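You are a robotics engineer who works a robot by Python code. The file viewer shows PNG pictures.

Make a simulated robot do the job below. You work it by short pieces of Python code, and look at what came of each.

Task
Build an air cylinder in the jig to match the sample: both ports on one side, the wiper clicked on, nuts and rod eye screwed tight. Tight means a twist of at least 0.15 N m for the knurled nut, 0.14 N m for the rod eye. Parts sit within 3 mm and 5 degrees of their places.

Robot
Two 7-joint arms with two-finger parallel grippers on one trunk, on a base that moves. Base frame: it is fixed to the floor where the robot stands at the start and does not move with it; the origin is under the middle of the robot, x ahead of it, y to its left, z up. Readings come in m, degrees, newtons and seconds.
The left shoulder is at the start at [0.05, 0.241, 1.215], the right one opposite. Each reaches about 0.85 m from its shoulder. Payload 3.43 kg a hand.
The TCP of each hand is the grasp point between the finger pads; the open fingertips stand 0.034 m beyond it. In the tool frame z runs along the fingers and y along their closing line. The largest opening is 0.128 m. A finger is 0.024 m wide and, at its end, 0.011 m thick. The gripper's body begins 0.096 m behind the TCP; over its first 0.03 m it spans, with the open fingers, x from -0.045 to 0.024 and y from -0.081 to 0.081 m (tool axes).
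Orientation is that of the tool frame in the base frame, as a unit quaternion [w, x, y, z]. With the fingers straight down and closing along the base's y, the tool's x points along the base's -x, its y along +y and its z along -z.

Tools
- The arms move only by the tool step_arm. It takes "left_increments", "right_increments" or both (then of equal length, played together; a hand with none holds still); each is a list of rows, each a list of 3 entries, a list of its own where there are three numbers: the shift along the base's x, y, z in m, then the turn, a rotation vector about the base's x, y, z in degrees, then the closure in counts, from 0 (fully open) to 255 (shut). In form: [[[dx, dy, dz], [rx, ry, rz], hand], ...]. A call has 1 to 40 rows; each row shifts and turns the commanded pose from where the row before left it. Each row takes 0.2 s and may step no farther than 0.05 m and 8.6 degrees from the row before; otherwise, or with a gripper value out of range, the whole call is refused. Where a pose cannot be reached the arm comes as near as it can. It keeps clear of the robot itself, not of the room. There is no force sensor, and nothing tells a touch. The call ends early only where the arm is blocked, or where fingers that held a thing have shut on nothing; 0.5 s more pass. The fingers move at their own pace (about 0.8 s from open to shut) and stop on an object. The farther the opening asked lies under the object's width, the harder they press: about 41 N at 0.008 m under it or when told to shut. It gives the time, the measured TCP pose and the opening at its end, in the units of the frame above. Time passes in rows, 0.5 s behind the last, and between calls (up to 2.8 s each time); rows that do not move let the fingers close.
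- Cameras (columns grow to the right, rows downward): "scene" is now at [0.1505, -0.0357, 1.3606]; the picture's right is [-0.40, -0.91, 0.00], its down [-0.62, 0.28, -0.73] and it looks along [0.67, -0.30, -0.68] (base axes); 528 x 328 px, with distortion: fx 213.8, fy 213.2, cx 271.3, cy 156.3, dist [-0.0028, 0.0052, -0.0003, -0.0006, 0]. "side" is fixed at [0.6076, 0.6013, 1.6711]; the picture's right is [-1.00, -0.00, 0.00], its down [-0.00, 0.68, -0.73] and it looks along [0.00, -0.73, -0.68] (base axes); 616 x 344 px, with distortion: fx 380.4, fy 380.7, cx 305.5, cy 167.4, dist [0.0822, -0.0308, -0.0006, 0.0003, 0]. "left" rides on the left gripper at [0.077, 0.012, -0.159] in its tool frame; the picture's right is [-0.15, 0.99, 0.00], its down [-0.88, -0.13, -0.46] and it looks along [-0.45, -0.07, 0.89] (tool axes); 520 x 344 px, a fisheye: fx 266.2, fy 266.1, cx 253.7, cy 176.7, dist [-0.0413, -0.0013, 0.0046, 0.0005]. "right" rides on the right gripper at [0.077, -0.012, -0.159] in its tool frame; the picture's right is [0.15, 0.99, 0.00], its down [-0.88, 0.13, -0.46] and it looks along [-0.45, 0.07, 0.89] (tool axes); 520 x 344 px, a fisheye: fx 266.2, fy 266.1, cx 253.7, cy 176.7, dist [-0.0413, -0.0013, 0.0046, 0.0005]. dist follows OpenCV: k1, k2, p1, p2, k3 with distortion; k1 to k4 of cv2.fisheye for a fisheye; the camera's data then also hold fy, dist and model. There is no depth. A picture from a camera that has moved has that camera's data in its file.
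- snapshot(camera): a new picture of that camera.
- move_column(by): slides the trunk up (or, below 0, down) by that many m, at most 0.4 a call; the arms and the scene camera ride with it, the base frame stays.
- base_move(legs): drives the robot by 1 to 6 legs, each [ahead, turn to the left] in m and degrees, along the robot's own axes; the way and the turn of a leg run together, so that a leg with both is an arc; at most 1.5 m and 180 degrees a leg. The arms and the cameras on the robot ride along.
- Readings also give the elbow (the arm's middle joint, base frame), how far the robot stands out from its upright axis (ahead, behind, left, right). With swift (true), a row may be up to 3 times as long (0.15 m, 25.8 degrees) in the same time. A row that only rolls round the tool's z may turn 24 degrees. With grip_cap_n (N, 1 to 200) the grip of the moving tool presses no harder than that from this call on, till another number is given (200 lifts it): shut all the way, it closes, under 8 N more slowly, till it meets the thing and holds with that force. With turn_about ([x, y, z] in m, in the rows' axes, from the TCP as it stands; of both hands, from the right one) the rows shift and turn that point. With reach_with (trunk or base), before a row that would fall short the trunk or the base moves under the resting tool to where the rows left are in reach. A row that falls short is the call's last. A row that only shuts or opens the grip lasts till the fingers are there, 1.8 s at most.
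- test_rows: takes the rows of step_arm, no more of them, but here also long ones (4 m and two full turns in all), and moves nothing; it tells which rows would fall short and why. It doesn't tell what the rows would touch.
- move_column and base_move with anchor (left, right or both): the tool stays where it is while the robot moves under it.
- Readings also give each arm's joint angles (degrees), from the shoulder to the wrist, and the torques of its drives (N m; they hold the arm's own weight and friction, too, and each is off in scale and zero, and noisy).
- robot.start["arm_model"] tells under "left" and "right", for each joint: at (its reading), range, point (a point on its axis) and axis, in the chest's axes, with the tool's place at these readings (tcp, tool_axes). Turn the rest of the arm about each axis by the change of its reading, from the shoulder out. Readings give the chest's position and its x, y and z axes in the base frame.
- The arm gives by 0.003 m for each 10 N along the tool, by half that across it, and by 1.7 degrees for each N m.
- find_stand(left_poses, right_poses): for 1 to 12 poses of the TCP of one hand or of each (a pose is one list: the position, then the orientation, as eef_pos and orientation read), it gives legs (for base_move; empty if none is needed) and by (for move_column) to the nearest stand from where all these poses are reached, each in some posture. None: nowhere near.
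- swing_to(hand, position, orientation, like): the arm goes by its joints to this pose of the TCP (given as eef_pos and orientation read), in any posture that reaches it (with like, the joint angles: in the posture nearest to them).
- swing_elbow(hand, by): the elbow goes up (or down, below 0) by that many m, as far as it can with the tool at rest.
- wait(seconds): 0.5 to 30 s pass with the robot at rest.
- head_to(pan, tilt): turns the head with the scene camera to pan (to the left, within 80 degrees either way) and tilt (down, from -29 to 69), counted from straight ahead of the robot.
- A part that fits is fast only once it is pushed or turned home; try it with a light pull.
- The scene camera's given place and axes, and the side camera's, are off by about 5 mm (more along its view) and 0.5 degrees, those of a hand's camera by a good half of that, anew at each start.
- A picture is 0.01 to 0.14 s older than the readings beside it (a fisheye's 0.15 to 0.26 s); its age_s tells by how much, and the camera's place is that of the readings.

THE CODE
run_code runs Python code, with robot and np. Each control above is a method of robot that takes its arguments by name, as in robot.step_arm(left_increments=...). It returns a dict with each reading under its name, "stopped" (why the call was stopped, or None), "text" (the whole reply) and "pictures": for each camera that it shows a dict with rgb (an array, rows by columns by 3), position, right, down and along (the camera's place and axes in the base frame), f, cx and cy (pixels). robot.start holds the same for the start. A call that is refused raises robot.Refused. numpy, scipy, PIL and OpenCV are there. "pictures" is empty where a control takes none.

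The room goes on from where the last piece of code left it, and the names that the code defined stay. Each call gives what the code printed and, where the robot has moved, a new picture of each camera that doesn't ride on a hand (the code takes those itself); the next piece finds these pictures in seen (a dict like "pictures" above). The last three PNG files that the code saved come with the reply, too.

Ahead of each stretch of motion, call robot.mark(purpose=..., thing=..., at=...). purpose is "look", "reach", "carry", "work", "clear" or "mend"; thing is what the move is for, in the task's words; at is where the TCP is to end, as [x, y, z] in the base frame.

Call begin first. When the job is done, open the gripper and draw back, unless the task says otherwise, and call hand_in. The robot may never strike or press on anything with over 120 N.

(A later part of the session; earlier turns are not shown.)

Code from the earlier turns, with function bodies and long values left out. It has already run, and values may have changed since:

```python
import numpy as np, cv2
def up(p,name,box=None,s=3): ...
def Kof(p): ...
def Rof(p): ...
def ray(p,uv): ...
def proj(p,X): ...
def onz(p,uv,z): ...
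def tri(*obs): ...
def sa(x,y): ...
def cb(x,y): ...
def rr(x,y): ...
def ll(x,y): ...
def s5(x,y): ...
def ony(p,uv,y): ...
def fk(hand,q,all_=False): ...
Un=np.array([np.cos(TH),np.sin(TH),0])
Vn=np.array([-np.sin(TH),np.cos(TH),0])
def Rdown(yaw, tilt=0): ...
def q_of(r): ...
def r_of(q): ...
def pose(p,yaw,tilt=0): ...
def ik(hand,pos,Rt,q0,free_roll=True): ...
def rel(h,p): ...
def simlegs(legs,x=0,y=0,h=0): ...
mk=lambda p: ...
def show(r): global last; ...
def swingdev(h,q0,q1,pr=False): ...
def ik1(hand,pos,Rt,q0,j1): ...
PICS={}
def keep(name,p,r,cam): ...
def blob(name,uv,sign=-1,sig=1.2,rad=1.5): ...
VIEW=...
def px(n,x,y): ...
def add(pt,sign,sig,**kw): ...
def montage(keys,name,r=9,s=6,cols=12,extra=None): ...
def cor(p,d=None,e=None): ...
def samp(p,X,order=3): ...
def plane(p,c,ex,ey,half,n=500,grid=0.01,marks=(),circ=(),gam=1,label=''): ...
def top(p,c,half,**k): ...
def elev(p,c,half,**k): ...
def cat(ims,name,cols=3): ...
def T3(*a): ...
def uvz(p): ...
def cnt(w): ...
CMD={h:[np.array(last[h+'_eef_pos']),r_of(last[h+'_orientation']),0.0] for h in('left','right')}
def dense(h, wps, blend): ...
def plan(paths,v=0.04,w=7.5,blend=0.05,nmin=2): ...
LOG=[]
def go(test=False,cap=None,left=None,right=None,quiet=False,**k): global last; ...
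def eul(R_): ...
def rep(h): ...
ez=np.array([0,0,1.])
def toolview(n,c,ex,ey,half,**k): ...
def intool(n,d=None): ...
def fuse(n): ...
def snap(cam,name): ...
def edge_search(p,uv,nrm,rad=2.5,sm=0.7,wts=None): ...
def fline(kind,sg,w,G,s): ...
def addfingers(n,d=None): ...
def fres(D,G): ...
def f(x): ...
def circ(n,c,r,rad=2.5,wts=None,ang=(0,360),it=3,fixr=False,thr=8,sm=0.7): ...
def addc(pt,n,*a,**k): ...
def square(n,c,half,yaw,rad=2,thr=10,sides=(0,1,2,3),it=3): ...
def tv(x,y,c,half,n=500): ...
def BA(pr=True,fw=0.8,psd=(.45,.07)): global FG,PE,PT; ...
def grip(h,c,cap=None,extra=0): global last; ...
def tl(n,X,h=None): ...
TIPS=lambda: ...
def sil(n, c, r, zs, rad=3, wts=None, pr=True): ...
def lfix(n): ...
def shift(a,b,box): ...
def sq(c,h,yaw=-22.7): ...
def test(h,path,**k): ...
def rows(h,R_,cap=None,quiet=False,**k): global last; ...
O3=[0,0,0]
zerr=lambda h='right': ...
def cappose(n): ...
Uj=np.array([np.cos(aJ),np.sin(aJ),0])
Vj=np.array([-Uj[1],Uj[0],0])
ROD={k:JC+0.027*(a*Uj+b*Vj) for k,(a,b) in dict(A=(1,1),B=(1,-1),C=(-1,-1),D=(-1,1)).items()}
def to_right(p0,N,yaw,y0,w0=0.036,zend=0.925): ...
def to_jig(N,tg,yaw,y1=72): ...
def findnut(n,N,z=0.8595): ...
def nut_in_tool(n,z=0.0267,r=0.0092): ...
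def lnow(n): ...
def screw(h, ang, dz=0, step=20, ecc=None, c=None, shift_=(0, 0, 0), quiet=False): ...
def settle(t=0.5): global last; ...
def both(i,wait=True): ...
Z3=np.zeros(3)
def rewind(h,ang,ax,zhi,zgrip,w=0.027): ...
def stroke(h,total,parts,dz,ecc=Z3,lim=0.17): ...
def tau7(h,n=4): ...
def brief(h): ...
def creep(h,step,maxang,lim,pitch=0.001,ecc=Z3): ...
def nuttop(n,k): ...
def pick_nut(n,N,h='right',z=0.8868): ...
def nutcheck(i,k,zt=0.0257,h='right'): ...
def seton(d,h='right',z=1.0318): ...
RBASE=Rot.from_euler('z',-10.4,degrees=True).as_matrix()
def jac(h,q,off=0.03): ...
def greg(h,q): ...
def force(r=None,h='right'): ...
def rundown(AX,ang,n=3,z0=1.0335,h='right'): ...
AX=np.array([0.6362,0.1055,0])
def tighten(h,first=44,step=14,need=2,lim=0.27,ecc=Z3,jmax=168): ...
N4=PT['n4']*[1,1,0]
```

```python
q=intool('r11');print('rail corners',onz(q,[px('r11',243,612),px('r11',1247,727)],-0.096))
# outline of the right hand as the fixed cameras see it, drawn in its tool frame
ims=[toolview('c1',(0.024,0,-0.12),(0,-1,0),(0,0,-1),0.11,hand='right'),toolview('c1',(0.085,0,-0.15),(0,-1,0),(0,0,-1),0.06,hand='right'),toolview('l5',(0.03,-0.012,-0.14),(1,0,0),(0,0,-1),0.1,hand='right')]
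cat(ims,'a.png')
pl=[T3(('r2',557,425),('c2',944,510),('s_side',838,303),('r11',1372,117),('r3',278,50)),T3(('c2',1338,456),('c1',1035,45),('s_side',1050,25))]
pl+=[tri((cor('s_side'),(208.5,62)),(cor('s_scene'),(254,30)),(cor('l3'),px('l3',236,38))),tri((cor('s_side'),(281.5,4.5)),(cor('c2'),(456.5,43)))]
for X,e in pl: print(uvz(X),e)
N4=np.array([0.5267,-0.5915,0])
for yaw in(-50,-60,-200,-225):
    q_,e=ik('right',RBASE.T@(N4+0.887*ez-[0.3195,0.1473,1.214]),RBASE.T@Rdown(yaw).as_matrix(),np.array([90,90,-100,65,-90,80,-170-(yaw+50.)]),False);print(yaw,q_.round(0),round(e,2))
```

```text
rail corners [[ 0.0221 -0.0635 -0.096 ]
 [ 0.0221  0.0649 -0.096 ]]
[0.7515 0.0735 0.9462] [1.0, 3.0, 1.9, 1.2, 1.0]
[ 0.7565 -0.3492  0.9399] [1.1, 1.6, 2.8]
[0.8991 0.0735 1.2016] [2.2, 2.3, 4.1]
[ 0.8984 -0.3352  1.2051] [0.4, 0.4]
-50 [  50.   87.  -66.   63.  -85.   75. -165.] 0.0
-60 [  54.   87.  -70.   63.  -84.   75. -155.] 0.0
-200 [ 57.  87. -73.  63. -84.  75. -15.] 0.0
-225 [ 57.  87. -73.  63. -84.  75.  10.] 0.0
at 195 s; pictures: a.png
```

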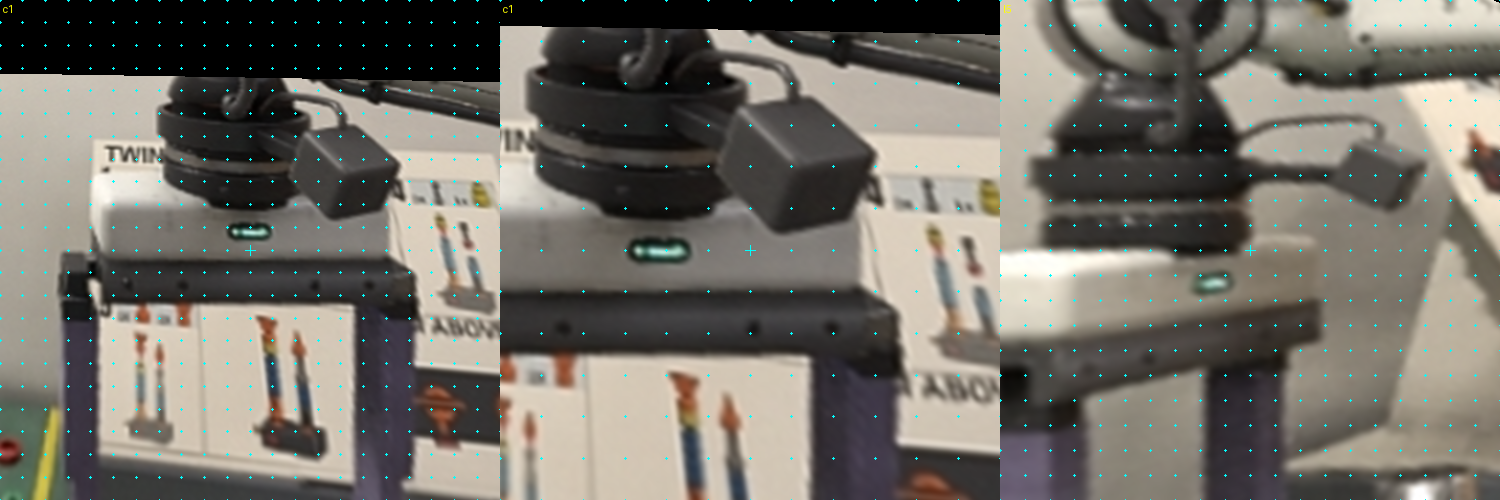

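```python
p0=CMD['right'][0]*[1,1,0];y0=eul(CMD['right'][1])[0];print(y0)
for yaw in(-46,-48,-50,-52):
    path=to_right(p0,N4,yaw,y0,0.03)[:3]+[(N4-0.02*Un+0.02*Vn+1.0*ez,Rdown(yaw),cnt(0.03)),(N4-0.002*Un+0.93*ez,)]
    ok=test('right',path+[(N4+0.887*ez,)])
    if ok: break
back=[(N4-0.005*Un+1.0*ez,)]+to_jig(N4,ROD['C']+1.045*ez,yaw,78)[1:]
if ok and test('right',path+[(N4+0.887*ez,)]+back,v=0.075,w=16):
    robot.mark(purpose='clear',thing='knurled nut',at=(p0+1.1*ez).tolist())
    rows('right',[(O3,O3,cnt(0.022)),([0,0,0.005],O3,cnt(0.022))])
    assert last['right_gripper_width']>0.020
    robot.mark(purpose='reach',thing='knurled nut',at=(N4+0.887*ez).tolist())
    go(right=path,blend=0.04)
    both(46);h=findnut('r46',N4,0.8603);up(PICS['r46'],'a.png',None,2);up(PICS['l46'],'b.png',(150,0,330,140),6)
```

```text
-138.00000000000009
20 every row is in reach 
26 every row is in reach 
196.3 right [0.6355, 0.1065, 1.034] [-138.06    0.11    0.04] err mm [-0.7  1.  -3.8] deg [ 0.04 -0.11 -0.06] w 0.0218 
    q [107.3, 11.1, -95.2, 111.9, -74.8, 82.1, 46.5] tau [7.75, 1.57, 4.1, -1.31, 0.01, 0.12, -0.1]
201.5 right [0.5243, -0.5886, 0.9248] [-46.41  -0.09  -0.21] err mm [-0.6  2.1 -5.2] deg [-0.21  0.09 -0.41] w 0.032 
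    q [82.2, 90.0, -92.2, 67.0, -86.4, 80.7, -167.4] tau [3.46, 1.55, 3.71, 0.02, -0.05, -0.08, -0.04]
right fused [ 0.5241 -0.5896  0.9253] [-46.33  -0.22  -0.27] cmd [ 0.5249 -0.5907  0.93  ]
202.0 right [0.5245, -0.5884, 0.9249] [-46.16  -0.13  -0.32] err mm [-0.4  2.3 -5.1] deg [-0.32  0.13 -0.16] w 0.032 
    q [82.3, 90.1, -92.2, 67.1, -86.4, 80.7, -167.3] tau [3.89, 2.32, 3.83, 0.12, -0.02, 0.08, -0.01]
outline (array([ 0.5255, -0.592 ,  0.8603]), np.float64(0.00921076189113224), 72, 0.09201017101255893) [-2.4342 -0.3525 65.0323] 
hole [ 0.5251 -0.5915  0.8603] [-1.8445 -0.3009 65.0298]
at 202 s; pictures: scene, side, a.png, b.png
```

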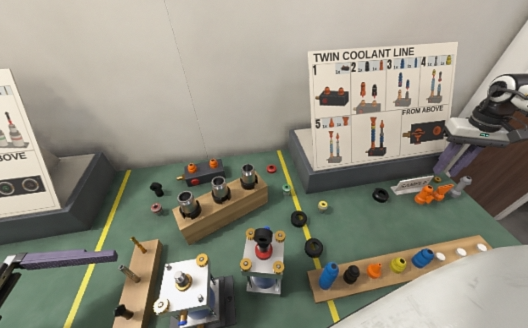

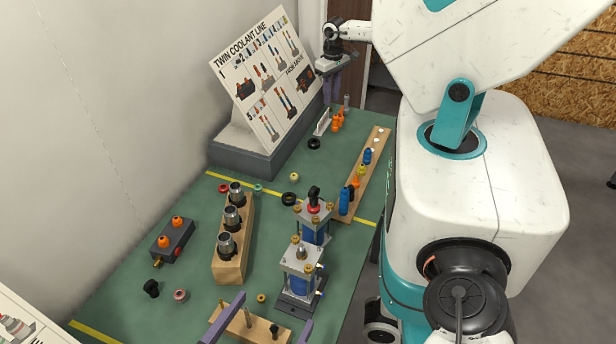

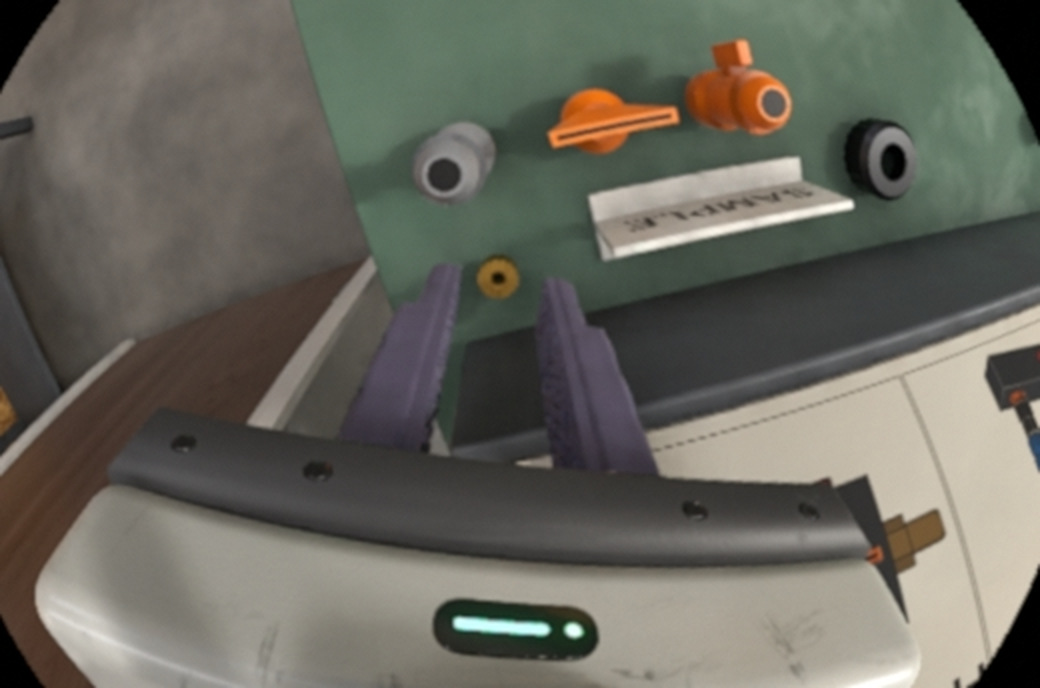

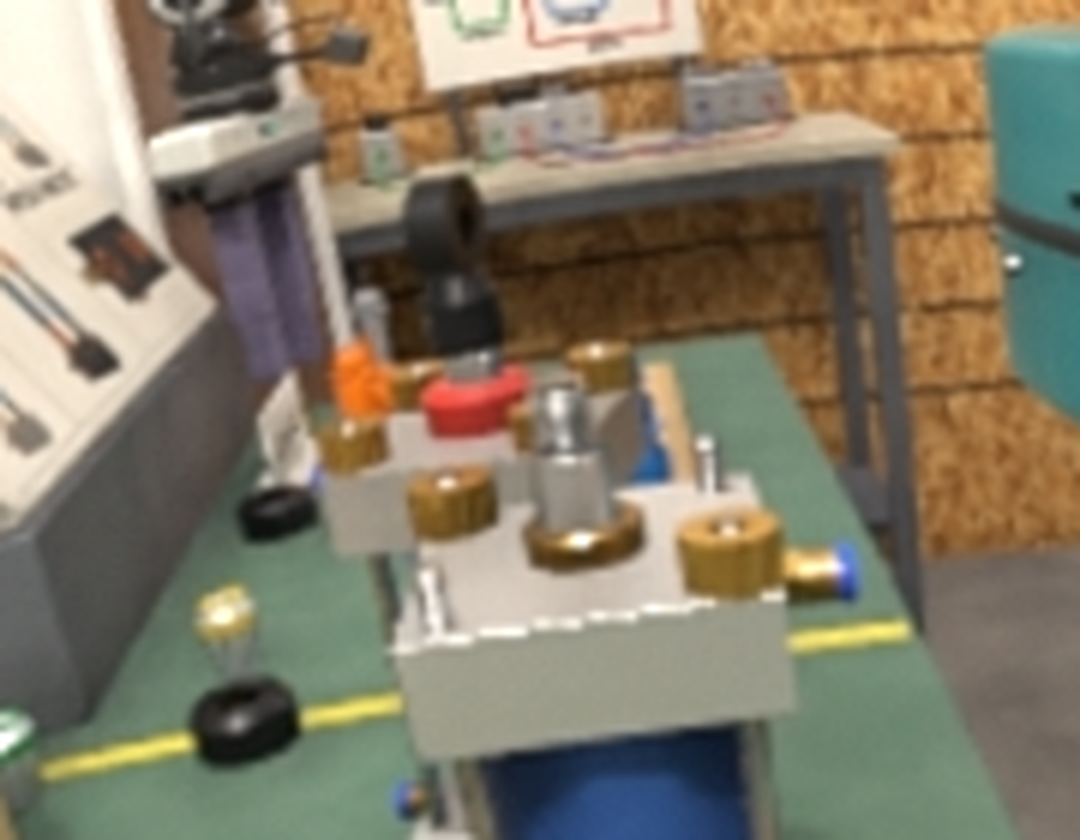

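```python
for r in LOG[::6]+[last]: print(r['t'],r['chest position'],r['robot x, y, heading'],r['left_eef_pos'],r['chest axes'][2])
print(shift('l3','l46',(160,190,230,235)),force())
```

```text
13.9 [0.3191, 0.1475, 1.2154] [0.3197, 0.1477, -10.4] [0.681, 0.2841, 0.9971] [0.0, 0.0, 1.0]
25.7 [0.3189, 0.1475, 1.2145] [0.3197, 0.1477, -10.4] [0.6808, 0.2839, 0.9972] [-0.0004, -0.0001, 1.0]
39.7 [0.3195, 0.1476, 1.2146] [0.3197, 0.1477, -10.4] [0.6811, 0.2839, 0.997] [0.0001, 0.0, 1.0]
49.8 [0.3202, 0.147, 1.2151] [0.3197, 0.1478, -10.4] [0.681, 0.2839, 0.997] [0.0, 0.0, 1.0]
64.8 [0.3208, 0.1473, 1.2146] [0.3197, 0.1477, -10.4] [0.681, 0.2839, 0.9967] [0.0, 0.0, 1.0]
75.5 [0.3206, 0.1481, 1.2157] [0.3197, 0.1477, -10.4] [0.6807, 0.2836, 0.9974] [-0.0005, -0.0004, 1.0]
90.2 [0.321, 0.1472, 1.214] [0.3197, 0.1478, -10.4] [0.681, 0.2839, 0.9971] [0.0, 0.0, 1.0]
104.3 [0.3206, 0.1472, 1.2142] [0.3197, 0.1478, -10.4] [0.6808, 0.2839, 0.9971] [-0.0003, 0.0, 1.0]
121.4 [0.3202, 0.1473, 1.2144] [0.3197, 0.1477, -10.4] [0.681, 0.2839, 0.997] [0.0, 0.0, 1.0]
133.4 [0.3203, 0.1474, 1.214] [0.3197, 0.1478, -10.4] [0.681, 0.2839, 0.997] [0.0, 0.0, 1.0]
151.9 [0.3194, 0.1478, 1.215] [0.3197, 0.1477, -10.4] [0.681, 0.2838, 0.9971] [0.0, -0.0001, 1.0]
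172.8 [0.3212, 0.1472, 1.214] [0.3197, 0.1478, -10.4] [0.681, 0.284, 0.9971] [0.0, 0.0, 1.0]
191.5 [0.3197, 0.1482, 1.2136] [0.3197, 0.1478, -10.4] [0.681, 0.284, 0.9971] [0.0, 0.0, 1.0]
202.0 [0.3209, 0.1471, 1.2116] [0.3197, 0.1477, -10.4] [0.681, 0.2839, 0.997] [0.0, 0.0, 1.0]
[0.0884 0.1302] [-0.2073  0.2172  0.5413]
at 202 s; pictures: none, as the robot has not moved
```

```python
CMD['right'][0]=CMD['right'][0]+[0,0.001,-0.0047]
def pick_nut(n,N,h='right',z=0.8868,frac=1.0):
    p=PICS[n];o=circ(n,N*[1,1,0]+0.8603*ez,0.0092,wts=(-1,-.3,.5),rad=3);d=(o[0]-p[h+'_pos'])*[1,1,0]*frac
    go(**{h:[(CMD[h][0]*[1,1,0]+d+z*ez,None,cnt(0.028))]},v=0.012)
    settle();snap(h,n+'b');t=nut_in_tool(n+'b',0.026);F=force();print('F',F)
    if np.abs(t[:2]).max()<0.0028 and np.abs(F).max()<3:
        grip(h,255);settle();snap(h,n+'c');t=nut_in_tool(n+'c',0.026);up(PICS[n+'c'],'a.png',None,2);print(PICS[n+'c'][h+'_pos']);return t
    up(PICS[n+'b'],'a.png',None,2)
t=pick_nut('r46',h,frac=0.5,z=0.8872)
```

```text
203.5 right [0.5259, -0.5913, 0.8863] [-45.79  -0.13  -0.32] err mm [ 0.4 -0.4 -0.9] deg [-0.32  0.13  0.2 ] w 0.0288 
    q [77.6, 87.9, -95.1, 64.4, -83.0, 73.9, -169.0] tau [3.56, 2.94, 3.59, -0.49, -0.02, -0.01, -0.05]
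nut in tool [-0.75 -0.33 26.  ] 9.31 72 0.08
F [-0.2747  0.1077  0.7108]
204.8 right [0.5256, -0.5913, 0.8864] [-46.31  -0.14  -0.32] err mm [ 0.1 -0.4 -0.8] deg [-0.32  0.13 -0.31] w 0.0175 
    q [77.6, 88.0, -95.1, 64.5, -83.0, 73.9, -168.5] tau [3.66, 2.92, 3.64, -0.25, -0.1, 0.04, 0.03]
nut in tool [-0.79 -0.2  26.  ] 9.11 55 0.09
[ 0.5252 -0.5913  0.8863]
at 205 s; pictures: scene, side, a.png
```

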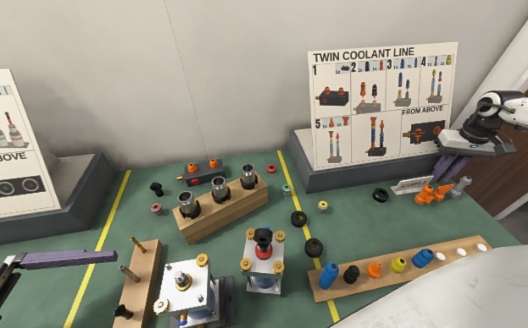

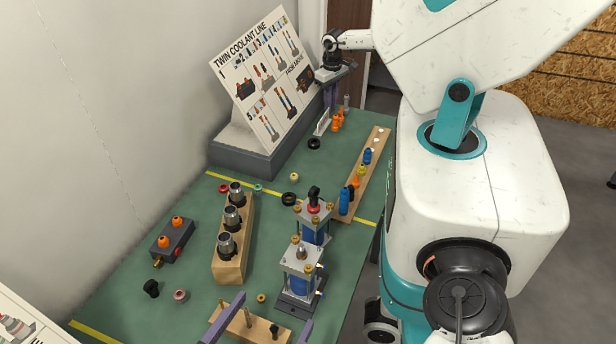

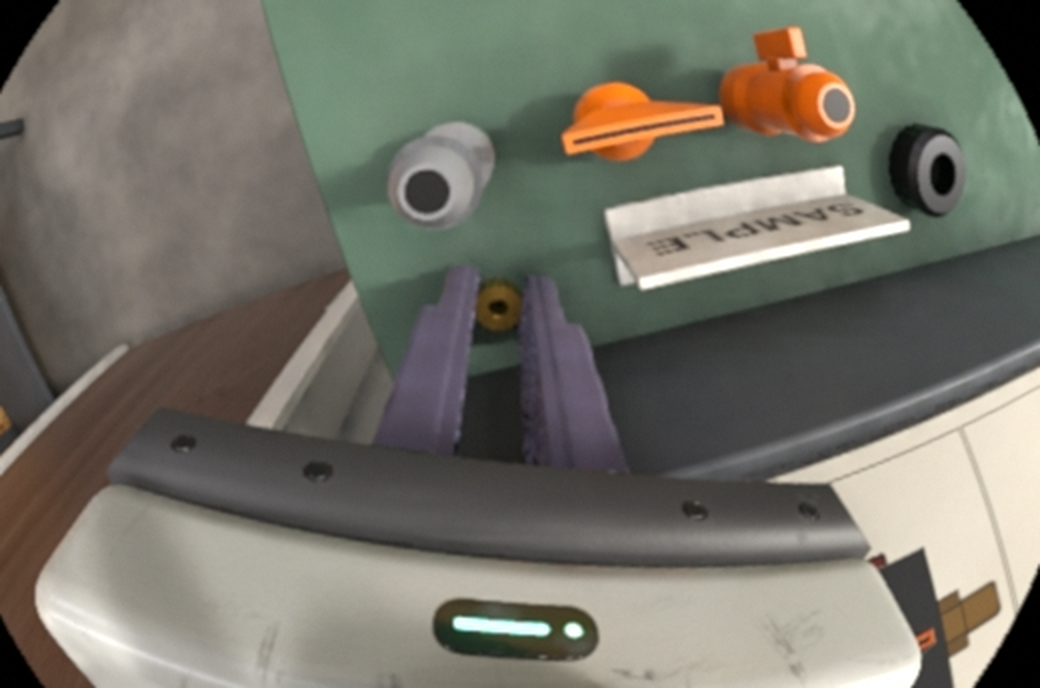

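```python
NT=np.array([-0.0007,-0.0001,0.0367]);OFF=np.array([0.0003,0.0008,0])
tg=ROD['C']+OFF+1.0095*ez-Rdown(77).apply(NT)
p0=CMD['right'][0]*[1,1,0]
path=[(p0-0.004*Un+1.01*ez,)]+to_jig(p0,tg,-46,77)[1:]
if test('right',path+[(None,Rdown(-30)),(None,Rdown(-140)),(None,Rdown(-258))],v=0.06,w=18):
    robot.mark(purpose='carry',thing='knurled nut',at=(ROD['C']+1.034*ez).tolist())
    go(right=path,blend=0.035,w=8.2)
    both(47);d=nutcheck(47,'C')
```

```text
36 every row is in reach 
211.0 right [0.5838, 0.1253, 1.0468] [77.09 -0.23  0.11] err mm [-2.3 -1.3  0.6] deg [0.25 0.05 0.09] w 0.0175 
    q [97.1, 6.9, -81.4, 117.8, -79.3, 94.8, -155.5] tau [6.8, 0.92, 4.08, -0.43, -0.08, -0.03, -0.09]
right fused [0.584  0.1249 1.0461] [77.04 -0.14  0.03] cmd [0.5861 0.1266 1.0462]
211.5 right [0.5839, 0.1251, 1.047] [77.09 -0.16  0.02] err mm [-2.2 -1.5  0.8] deg [ 0.16 -0.02  0.09] w 0.0175 
    q [97.2, 6.9, -81.4, 117.8, -79.3, 94.9, -155.5] tau [7.31, 0.05, 4.02, -0.63, -0.01, 0.08, -0.03]
nut in tool [-0.83 -0.08 25.7 ] 9.44 57 0.15
cap (array([0.6204, 0.1405, 0.9935]), np.float64(35.261640763719285), np.float64(-24.062865706828024), 71, np.float64(0.17327846329763474))
nut bottom [0.5843 0.1258 1.0094] off rod u,v mm -0.71 -0.49
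at 211 s; pictures: scene, side, a.png
```

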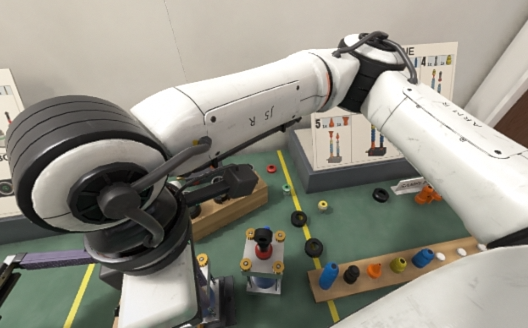

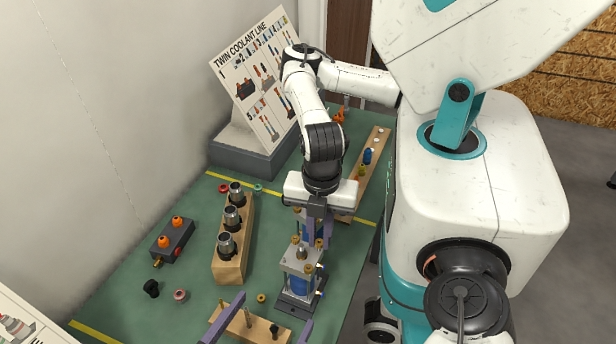

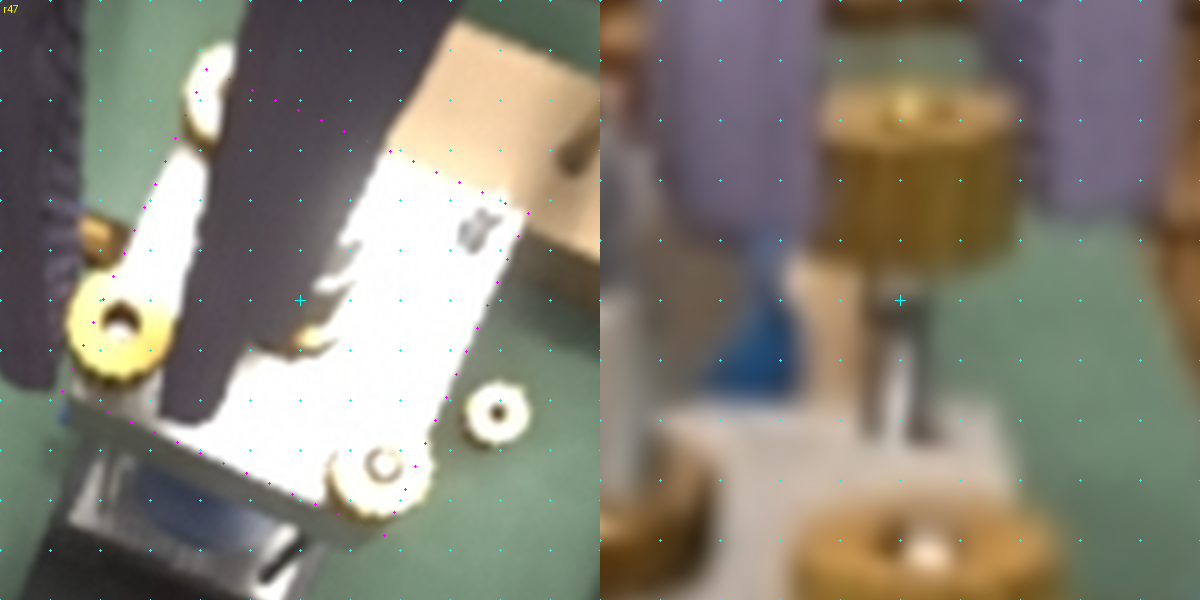

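```python
def seton(d,h='right',z=1.0318,yaw=None):
    p=CMD[h][0]-d
    go(**{h:[(p-0.0015*ez,None if yaw is None else Rdown(yaw)),(p*[1,1,0]+z*ez,)]},v=0.003,blend=0.0005)
    settle();F=force();print('F',F.round(1),last[h+'_eef_pos'])
    return last[h+'_eef_pos'][2]<1.0368,F
ok,F=seton(-0.001*Uj-0.0008*Vj,yaw=84)
if ok and F[2]<-3:
    robot.mark(purpose='work',thing='knurled nut',at=(ROD['C']+1.030*ez).tolist())
    screw('right',-342,0.0003,step=22.5,ecc=NT,shift_=-F*[1,1,0]*0.00012)
both(48);print(force());d=nutcheck(48,'C')
```

```text
213.2 right [0.5851, 0.1258, 1.0356] [83.68 -0.09 -0.08] err mm [-2.2 -1.1  3.8] deg [ 0.08 -0.09 -0.32] w 0.0175 
    q [95.5, 6.7, -82.5, 117.8, -81.3, 94.6, -162.3] tau [5.59, 0.13, 2.54, -0.5, -0.58, -0.8, 0.01]
F [ 1.2  3.1 -6.5] [0.5851, 0.1258, 1.0356]
217.4 right [0.5877, 0.1247, 1.0333] [101.77  -0.23  -0.11] err mm [ 0.3 -1.8  1.2] deg [ 0.25 -0.06 -0.23] w 0.0175 
    q [129.5, 3.5, -108.2, 118.0, -58.1, 61.4, 167.5] tau [5.85, 2.39, 2.25, -1.56, -0.12, -0.28, 0.04]
right fused [0.5863 0.1246 1.0337] [101.71  -0.13  -0.06] cmd [0.5874 0.1265 1.0321]
217.9 right [0.5876, 0.1247, 1.0333] [101.7   -0.23  -0.11] err mm [ 0.2 -1.8  1.2] deg [ 0.25 -0.06 -0.3 ] w 0.0175 
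    q [129.5, 3.5, -108.2, 118.0, -58.1, 61.3, 167.5] tau [5.39, 2.27, 2.34, -1.65, -0.14, -0.21, 0.0]
[ 0.4469  0.8247 -3.6286]
nut in tool [-0.75 -0.16 25.7 ] 9.18 61 0.08
cap (array([0.6212, 0.1397, 0.9935]), np.float64(34.890131275996914), np.float64(-24.30413828448289), 62, np.float64(0.09742826913235803))
nut bottom [0.5863 0.1254 0.997 ] off rod u,v mm 0.27 0.44
at 218 s; pictures: scene, side, a.png
```

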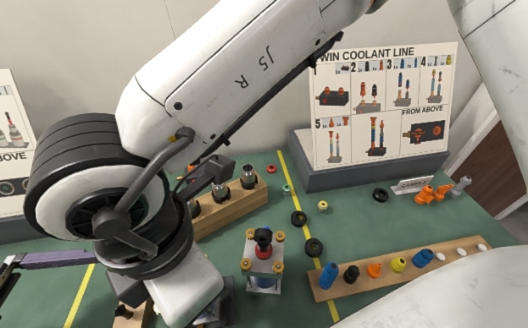

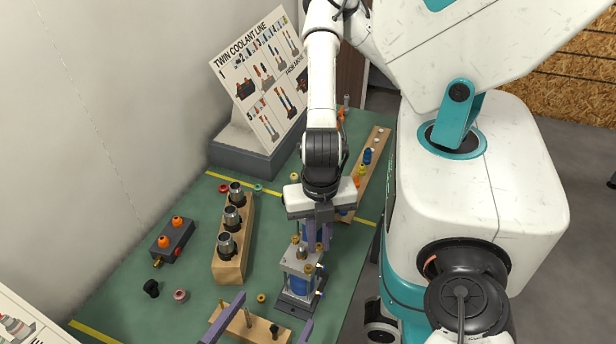

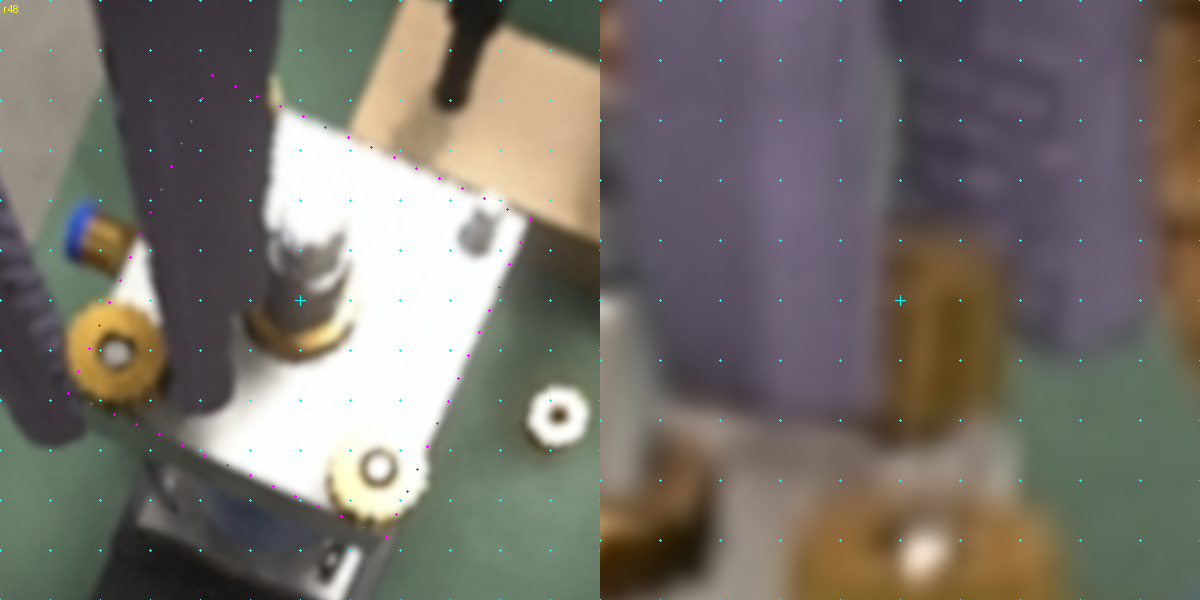

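```python
def resync_z(h='right',g=0.6):
    e=last[h+'_eef_pos'][2]-CMD[h][0][2]+force()[2]*0.0004
    CMD[h][0]=CMD[h][0]+g*e*ez
def rundown(AX,ang,n=3,z0=1.0335,h='right'):
    for i in range(n):
        rewind(h,ang[0] if i==0 else ang[1],AX,1.0385,z0-0.0008*i)
        if not 0.0155<last[h+'_gripper_width']<0.0195: print('bad grip');return False
        resync_z()
        screw(h,-ang[1],-0.001,step=22.5,ecc=Z3,quiet=True);brief(h);F=force();print('   F',F.round(1))
        if last['stopped'] or abs(last[h+'_joint torques'][6])>0.2 or np.abs(F).max()>14: return False
    return True
def pull(h='right',dz=0.0055):
    z0=last[h+'_eef_pos'][2];rows(h,[([0,0,dz/2],O3,255)]*2,quiet=True);F=force();print('pull: rose',round((last[h+'_eef_pos'][2]-z0)*1000,1),'mm, F',F.round(1));return last[h+'_eef_pos'][2]-z0<0.0015
AX=(CMD['right'][0]+CMD['right'][1].apply(NT))*[1,1,0]+[-0.0002,-0.0004,0];print(AX)
if pull(): print(rundown(AX,(345,340)))
both(49);d=nutcheck(49,'C')
```

```text
[0.5871 0.1268 0.    ]
pull: rose 0.5 mm, F [-0.5 -0.9  9.8]
223.7 right [0.5864, 0.1281, 1.0346] [87.    0.07 -0.41] err mm [-0.7  1.3  1.1] deg [-0.09 -0.4   0.  ] w 0.0175 
    q [94.8, 6.4, -82.1, 118.1, -82.1, 95.2, -165.0] tau [6.82, -0.05, 3.36, -0.18, 0.05, 0.06, -0.04]
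227.4 j7 166.1 tau7 -0.01 yawerr -0.58 w 0.0175 z 1.034 err [-1.2 -0.   1.3] tau5,6 [-0.17, 0.12]
   F [ 0.6 -0.3 -3. ]
232.2 right [0.5855, 0.1272, 1.0346] [87.24  0.15 -0.33] err mm [-1.6  0.4  1.9] deg [-0.17 -0.32  0.25] w 0.0167 
    q [93.2, 6.0, -81.0, 117.9, -83.1, 97.0, -165.0] tau [6.54, 0.04, 3.03, -0.25, -0.1, 0.09, -0.05]
235.9 j7 167.6 tau7 0.05 yawerr 0.09 w 0.0167 z 1.0333 err [-0.9  1.   1.2] tau5,6 [-0.36, -0.09]
   F [ 1.3  0.4 -5.7]
240.8 right [0.5862, 0.1268, 1.033] [87.08 -0.42 -0.39] err mm [-0.9 -0.   1.1] deg [ 0.39 -0.42  0.08] w 0.0177 
    q [91.7, 6.4, -79.8, 118.4, -84.1, 97.9, -165.0] tau [5.64, -0.28, 2.54, -0.34, -0.01, 0.0, -0.05]
244.4 j7 168.8 tau7 0.06 yawerr 0.41 w 0.0177 z 1.0318 err [-1.2  0.2  1.5] tau5,6 [-0.09, -0.39]
   F [ 0.1  1.5 -7.7]
True
right fused [0.5862 0.1264 1.0319] [107.31  -0.31  -0.21] cmd [0.5871 0.1268 1.0303]
244.9 right [0.5859, 0.127, 1.0318] [107.41  -0.3   -0.21] err mm [-1.2  0.2  1.5] deg [ 0.34 -0.11  0.41] w 0.0177 
    q [115.9, 6.7, -98.4, 118.1, -69.1, 73.7, 168.8] tau [5.11, 0.7, 2.05, -0.66, -0.12, -0.45, -0.01]
nut in tool [ 1.09 -0.14 25.7 ] 9.09 61 0.08
cap (array([0.6215, 0.1406, 0.9935]), np.float64(34.893625659391816), np.float64(-23.33556301833407), 65, np.float64(0.09604139611307971))
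nut bottom [0.5868 0.1256 0.9952] off rod u,v mm 0.7 -0.14
at 245 s; pictures: scene, side, a.png
```

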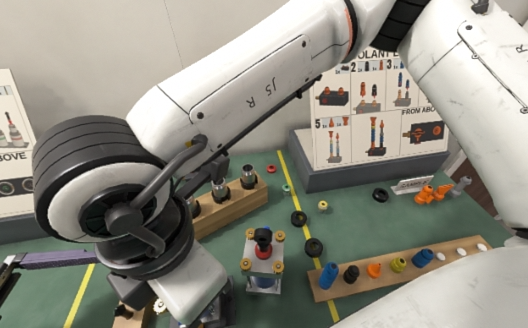

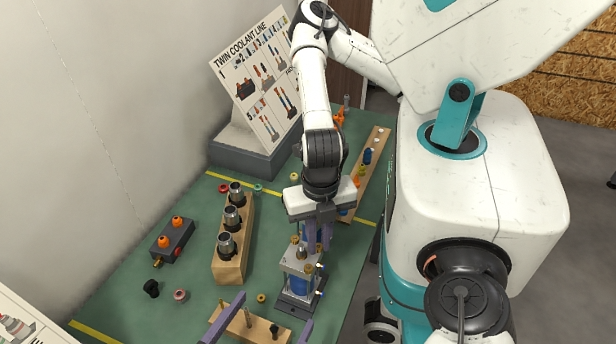

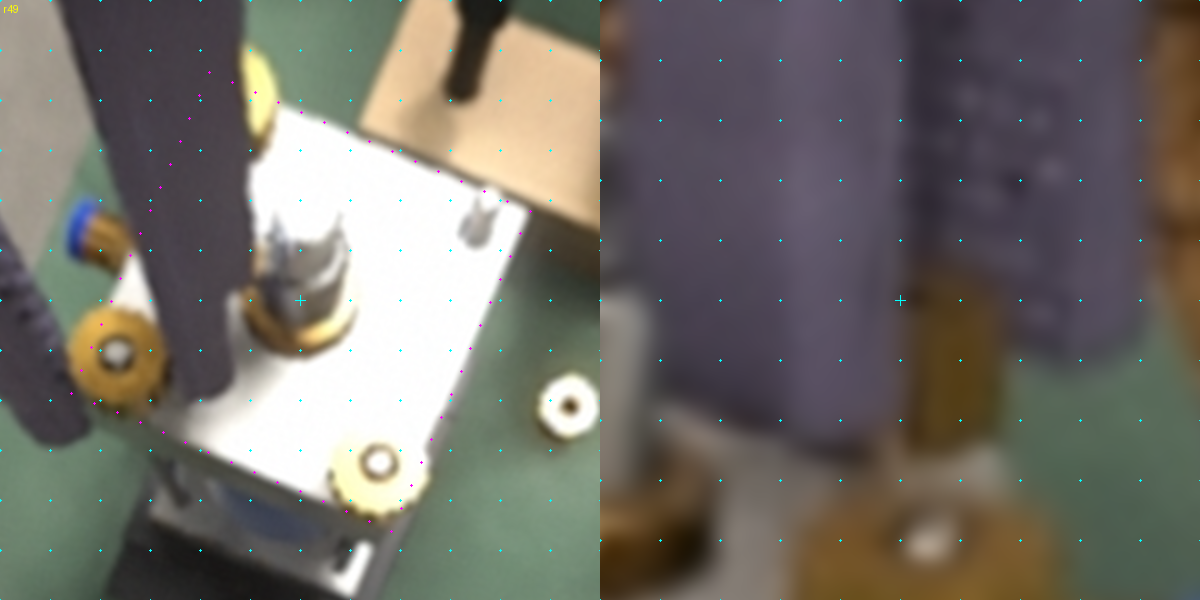

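```python
def rewind(h,ang,ax,zhi,zgrip,w=0.027):
    c=cnt(w);c2=cnt(0.023);p=CMD[h][0];n=int(np.ceil(abs(ang)/23));hi=np.r_[ax[:2],zhi]
    R_=[(O3,O3,c2),(hi-p,O3,c2)]+[(O3,[0,0,ang/n],c)]*(n-1)+[(O3,[0,0,ang/n],c2),([0,0,zgrip-zhi],O3,c2),(O3,O3,c2),(O3,O3,255)]
    rows(h,R_)
AX=AX+[0.0003,-0.0005,0]
rewind('right',230,AX,1.038,1.0305);print(force())
print(tighten('right',first=66,step=15,need=3,lim=0.28));tau7('right',1);print(force())
```

```text
248.4 right [0.5867, 0.1271, 1.0291] [-22.96   0.02   0.11] err mm [-0.7  0.8 -1.4] deg [ 0.11 -0.02  0.04] w 0.0176 
    q [95.8, 6.9, -83.9, 118.1, -81.8, 93.1, -55.7] tau [7.34, 0.66, 4.1, 0.05, 0.01, 0.18, 0.06]
[-0.1664 -0.7243  1.0613]
249.5 j7 9.9 tau7 0.02 yawerr -0.03 w 0.0176 z 1.029 err [-0.8  0.8 -1.5] tau5,6 [0.0, -0.03]
250.1 j7 24.9 tau7 0.17 yawerr -0.22 w 0.0176 z 1.0289 err [-0.8  0.8 -1.6] tau5,6 [0.0, 0.09]
250.8 j7 39.1 tau7 0.27 yawerr 0.34 w 0.0176 z 1.0289 err [-1.1  1.3 -1.6] tau5,6 [-0.1, 0.59]
251.4 j7 53.9 tau7 0.15 yawerr 0.26 w 0.0176 z 1.029 err [-1.7 -0.3 -1.5] tau5,6 [-0.51, 0.24]
252.1 j7 68.8 tau7 0.28 yawerr 0.21 w 0.0167 z 1.029 err [-1.6  0.1 -1.5] tau5,6 [-0.17, 0.51]
252.9 j7 82.9 tau7 0.59 yawerr 0.68 w 0.0167 z 1.0288 err [-1.1  0.4 -1.7] tau5,6 [-0.23, 0.59]
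253.4 j7 97.7 tau7 0.36 yawerr 0.6 w 0.0175 z 1.0288 err [-0.6  1.8 -1.7] tau5,6 [-0.07, 0.72]
253.9 j7 112.9 tau7 0.13 yawerr -0.14 w 0.0174 z 1.0289 err [-1.1  1.8 -1.6] tau5,6 [0.07, 1.0]
254.6 j7 127.6 tau7 0.38 yawerr 0.29 w 0.0166 z 1.0289 err [-0.9  1.5 -1.6] tau5,6 [0.26, 0.77]
turned 186 hits 3
True
   tau7 [0.36]
[-0.3934 -3.4008  2.1471]
at 255 s; pictures: scene, side
```

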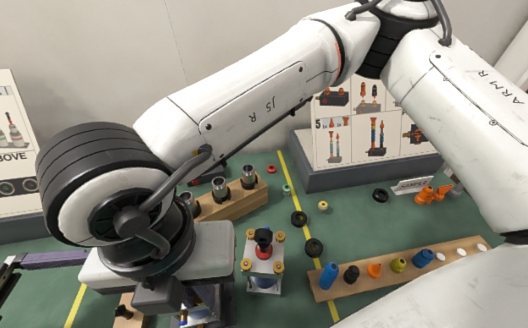

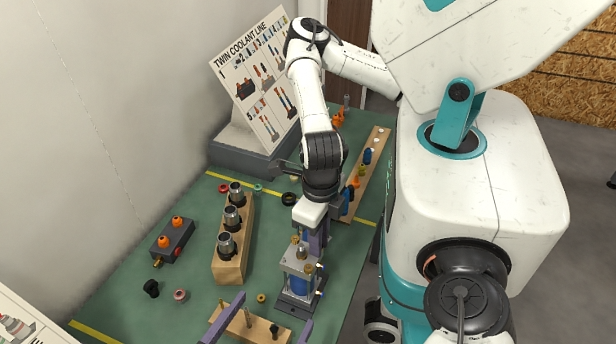

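```python
N1=PT['n1']*[1,1,0];p0=CMD['right'][0]*[1,1,0];y0=eul(CMD['right'][1])[0]-360;print(y0)
path=[(p0+1.09*ez,Rdown(y0+12),cnt(0.026)),((p0+N1)/2+1.098*ez,Rdown(-115)),(N1+1.07*ez,Rdown(-45),cnt(0.032)),(N1+0.99*ez,Rdown(-23)),(N1+0.925*ez,)]
lp=[(CMD['left'][0]+0.045*Vn+0.005*ez,)]
go(test=True,right=path+[(N1+0.887*ez,)],left=lp,w=8.3,blend=0.02)
```

```text
-208.99999999999997
28 rows: every row is in reach
at 255 s; pictures: scene, side
```

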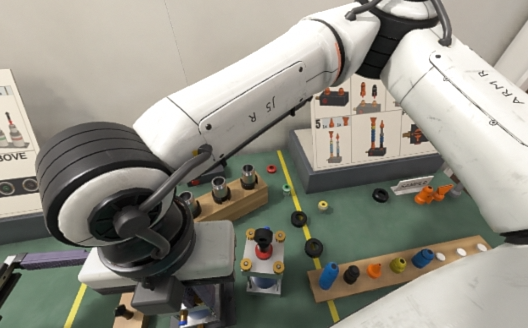

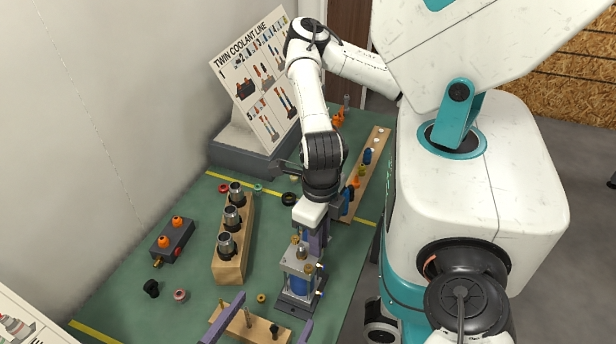

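```python
robot.mark(purpose='clear',thing='knurled nut',at=(p0+1.09*ez).tolist())
rows('right',[(O3,O3,cnt(0.022)),([0,0,0.005],O3,cnt(0.022))])
assert last['right_gripper_width']>0.020
robot.mark(purpose='reach',thing='knurled nut',at=(N1+0.887*ez).tolist())
go(right=path,left=lp,w=8.3,blend=0.02)
both(50);h=findnut('r50',N1,0.8603);print(force());up(PICS['r50'],'a.png',None,2);up(PICS['l50'],'b.png',(110,0,330,220),5)
```

```text
256.1 right [0.5863, 0.1265, 1.0342] [151.18   0.05  -0.25] err mm [-1.1  0.2 -1.3] deg [ 0.19 -0.17  0.18] w 0.0225 
    q [108.8, 7.4, -92.8, 118.2, -73.8, 80.8, 127.6] tau [7.18, 1.72, 3.94, -1.27, 0.01, 0.1, -0.06]
261.9 left [0.699, 0.3258, 1.0032] [67.   78.    0.38] err mm [ 1.6 -0.3  1.2] deg [ 0.04  0.07 -0.08] w 0.1278 
    q [66.5, 77.9, -92.1, 95.4, -16.2, 79.5, -112.9] tau [12.1, 2.72, 4.51, 0.04, 0.62, 0.26, 0.03]
261.9 right [0.7156, 0.1608, 0.9225] [-23.18   0.09  -0.14] err mm [ 1.3 -1.  -2.5] deg [-0.09  0.14 -0.18] w 0.0316 
    q [83.7, -1.5, -92.9, 86.5, -96.0, 87.2, -78.9] tau [8.48, -0.28, 4.2, 0.99, -0.08, -0.08, 0.04]
right fused [0.715  0.1608 0.923 ] [-23.24   0.05  -0.28] cmd [0.7143 0.1618 0.925 ]
262.4 right [0.7155, 0.1609, 0.923] [-23.2   -0.05  -0.22] err mm [ 1.2 -0.9 -2. ] deg [-0.22  0.05 -0.2 ] w 0.0316 
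    q [83.7, -1.5, -92.9, 86.6, -96.0, 87.2, -78.8] tau [8.87, -0.24, 4.44, 0.98, -0.01, 0.08, -0.02]
outline (array([0.7153, 0.1618, 0.8603]), np.float64(0.00916611446629872), 72, 0.0873105922379267) [ 0.0198  1.329  62.6836] 
hole [0.7152 0.1621 0.8603] [ 0.2461  1.5658 62.6826]
[-0.1276 -0.2888  0.6208]
at 262 s; pictures: scene, side, a.png, b.png
```

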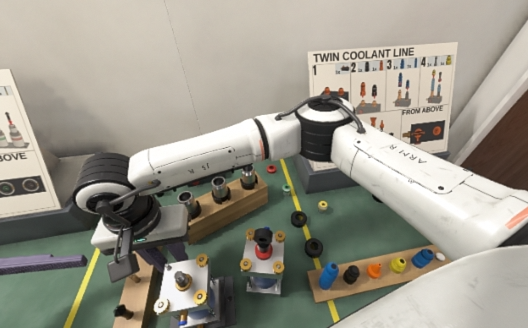

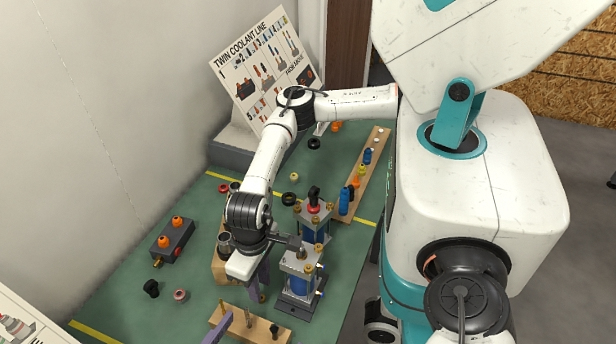

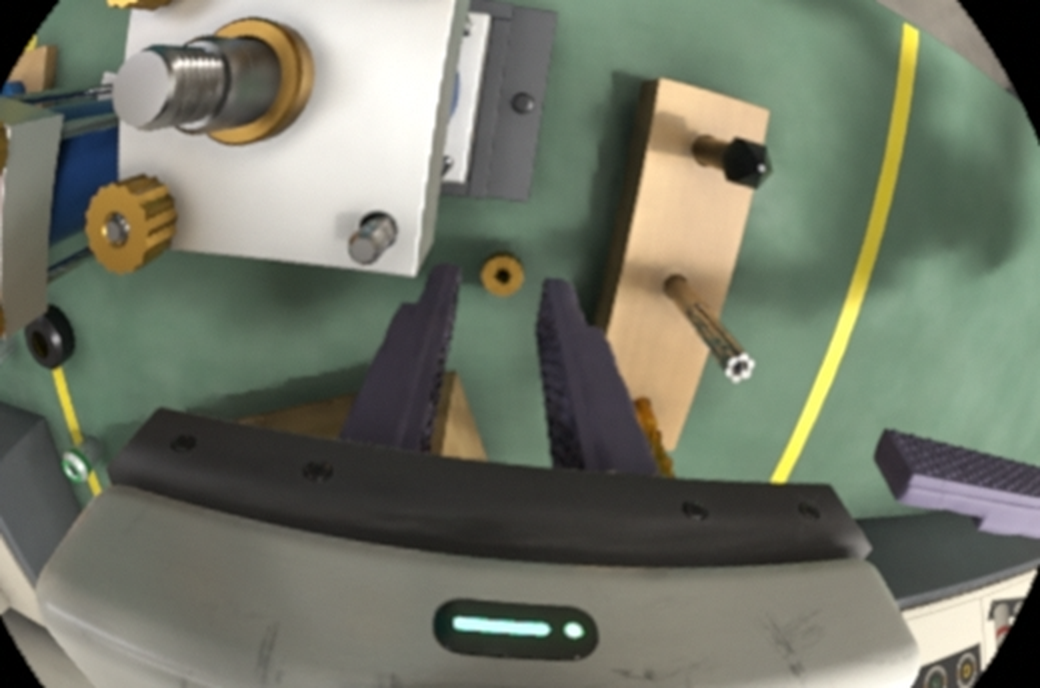

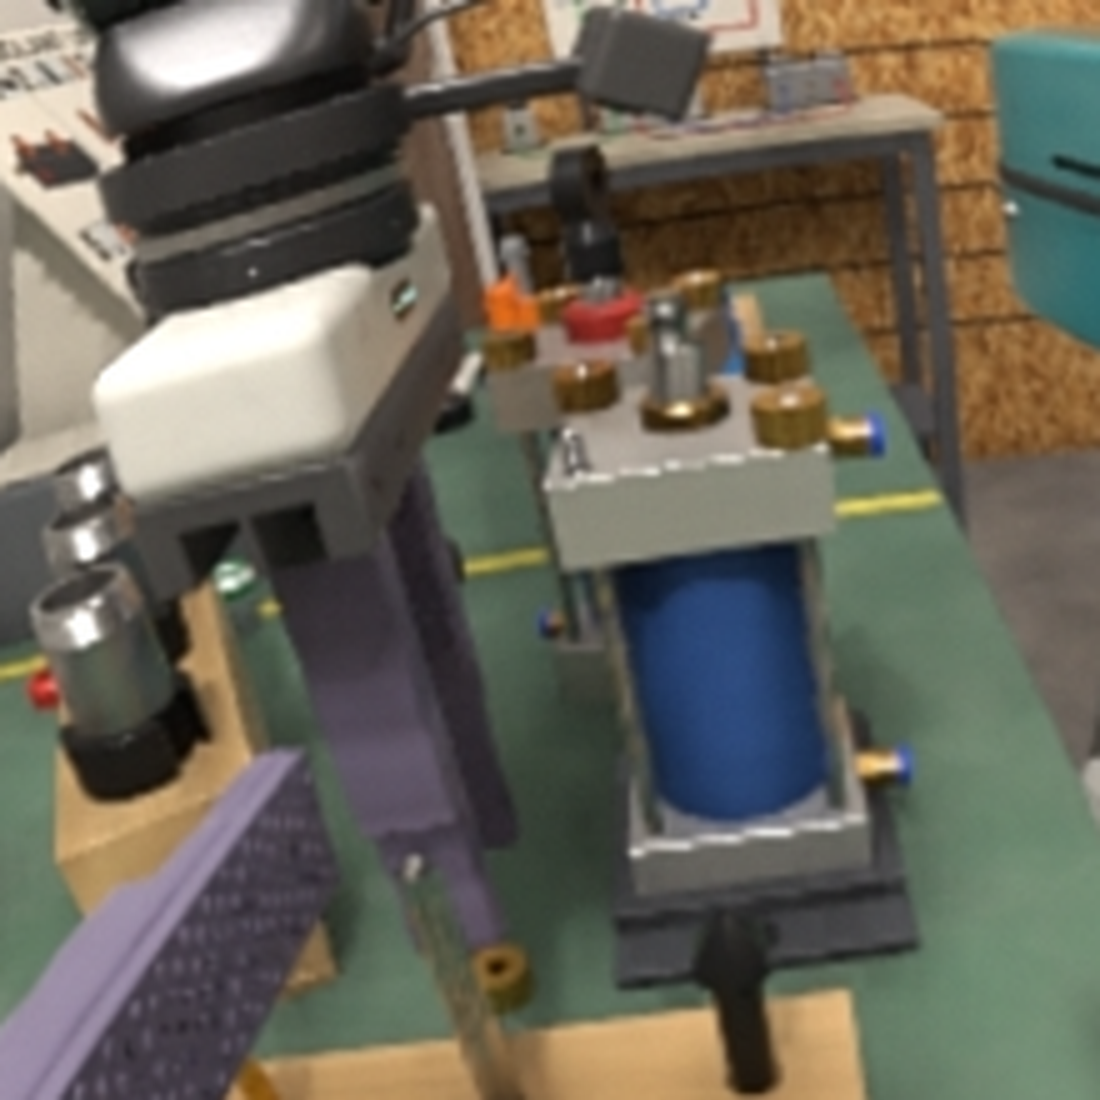

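```python
VIEW['r50']=(0,0,2);print('rod A tip',onz(cor('r50'),px('r50',363,247),1.0047),ROD['A'],'rod top',onz(cor('r50'),px('r50',139,86),1.030))
CMD['right'][0]=CMD['right'][0]+[0,0,-0.0018]
t=pick_nut('r50',h,frac=0.7,z=0.8868)
```

```text
rod A tip [0.6577 0.1548 1.0047] [0.6566 0.1556 0.    ] rod top [0.6229 0.1413 1.03  ]
263.8 right [0.714, 0.1618, 0.887] [-23.2   -0.05  -0.22] err mm [-0.6 -0.7  0.2] deg [-0.22  0.05 -0.2 ] w 0.0286 
    q [80.5, -1.9, -95.8, 85.0, -98.9, 84.0, -79.3] tau [8.29, -1.36, 4.1, 0.91, -0.05, -0.04, -0.04]
nut in tool [-0.01  0.85 26.  ] 9.25 72 0.08
F [-0.0894 -0.2651  0.2001]
265.0 right [0.7144, 0.1611, 0.8863] [-23.2   -0.05  -0.22] err mm [-0.2 -1.4 -0.5] deg [-0.22  0.05 -0.2 ] w 0.0178 
    q [80.5, -2.0, -95.9, 85.0, -99.0, 84.0, -79.3] tau [8.54, -0.93, 4.18, 1.39, 0.01, -0.11, 0.0]
nut in tool [-0.24 -0.07 26.  ] 9.17 72 0.08
[0.7141 0.1611 0.8865]
at 266 s; pictures: scene, side, a.png
```

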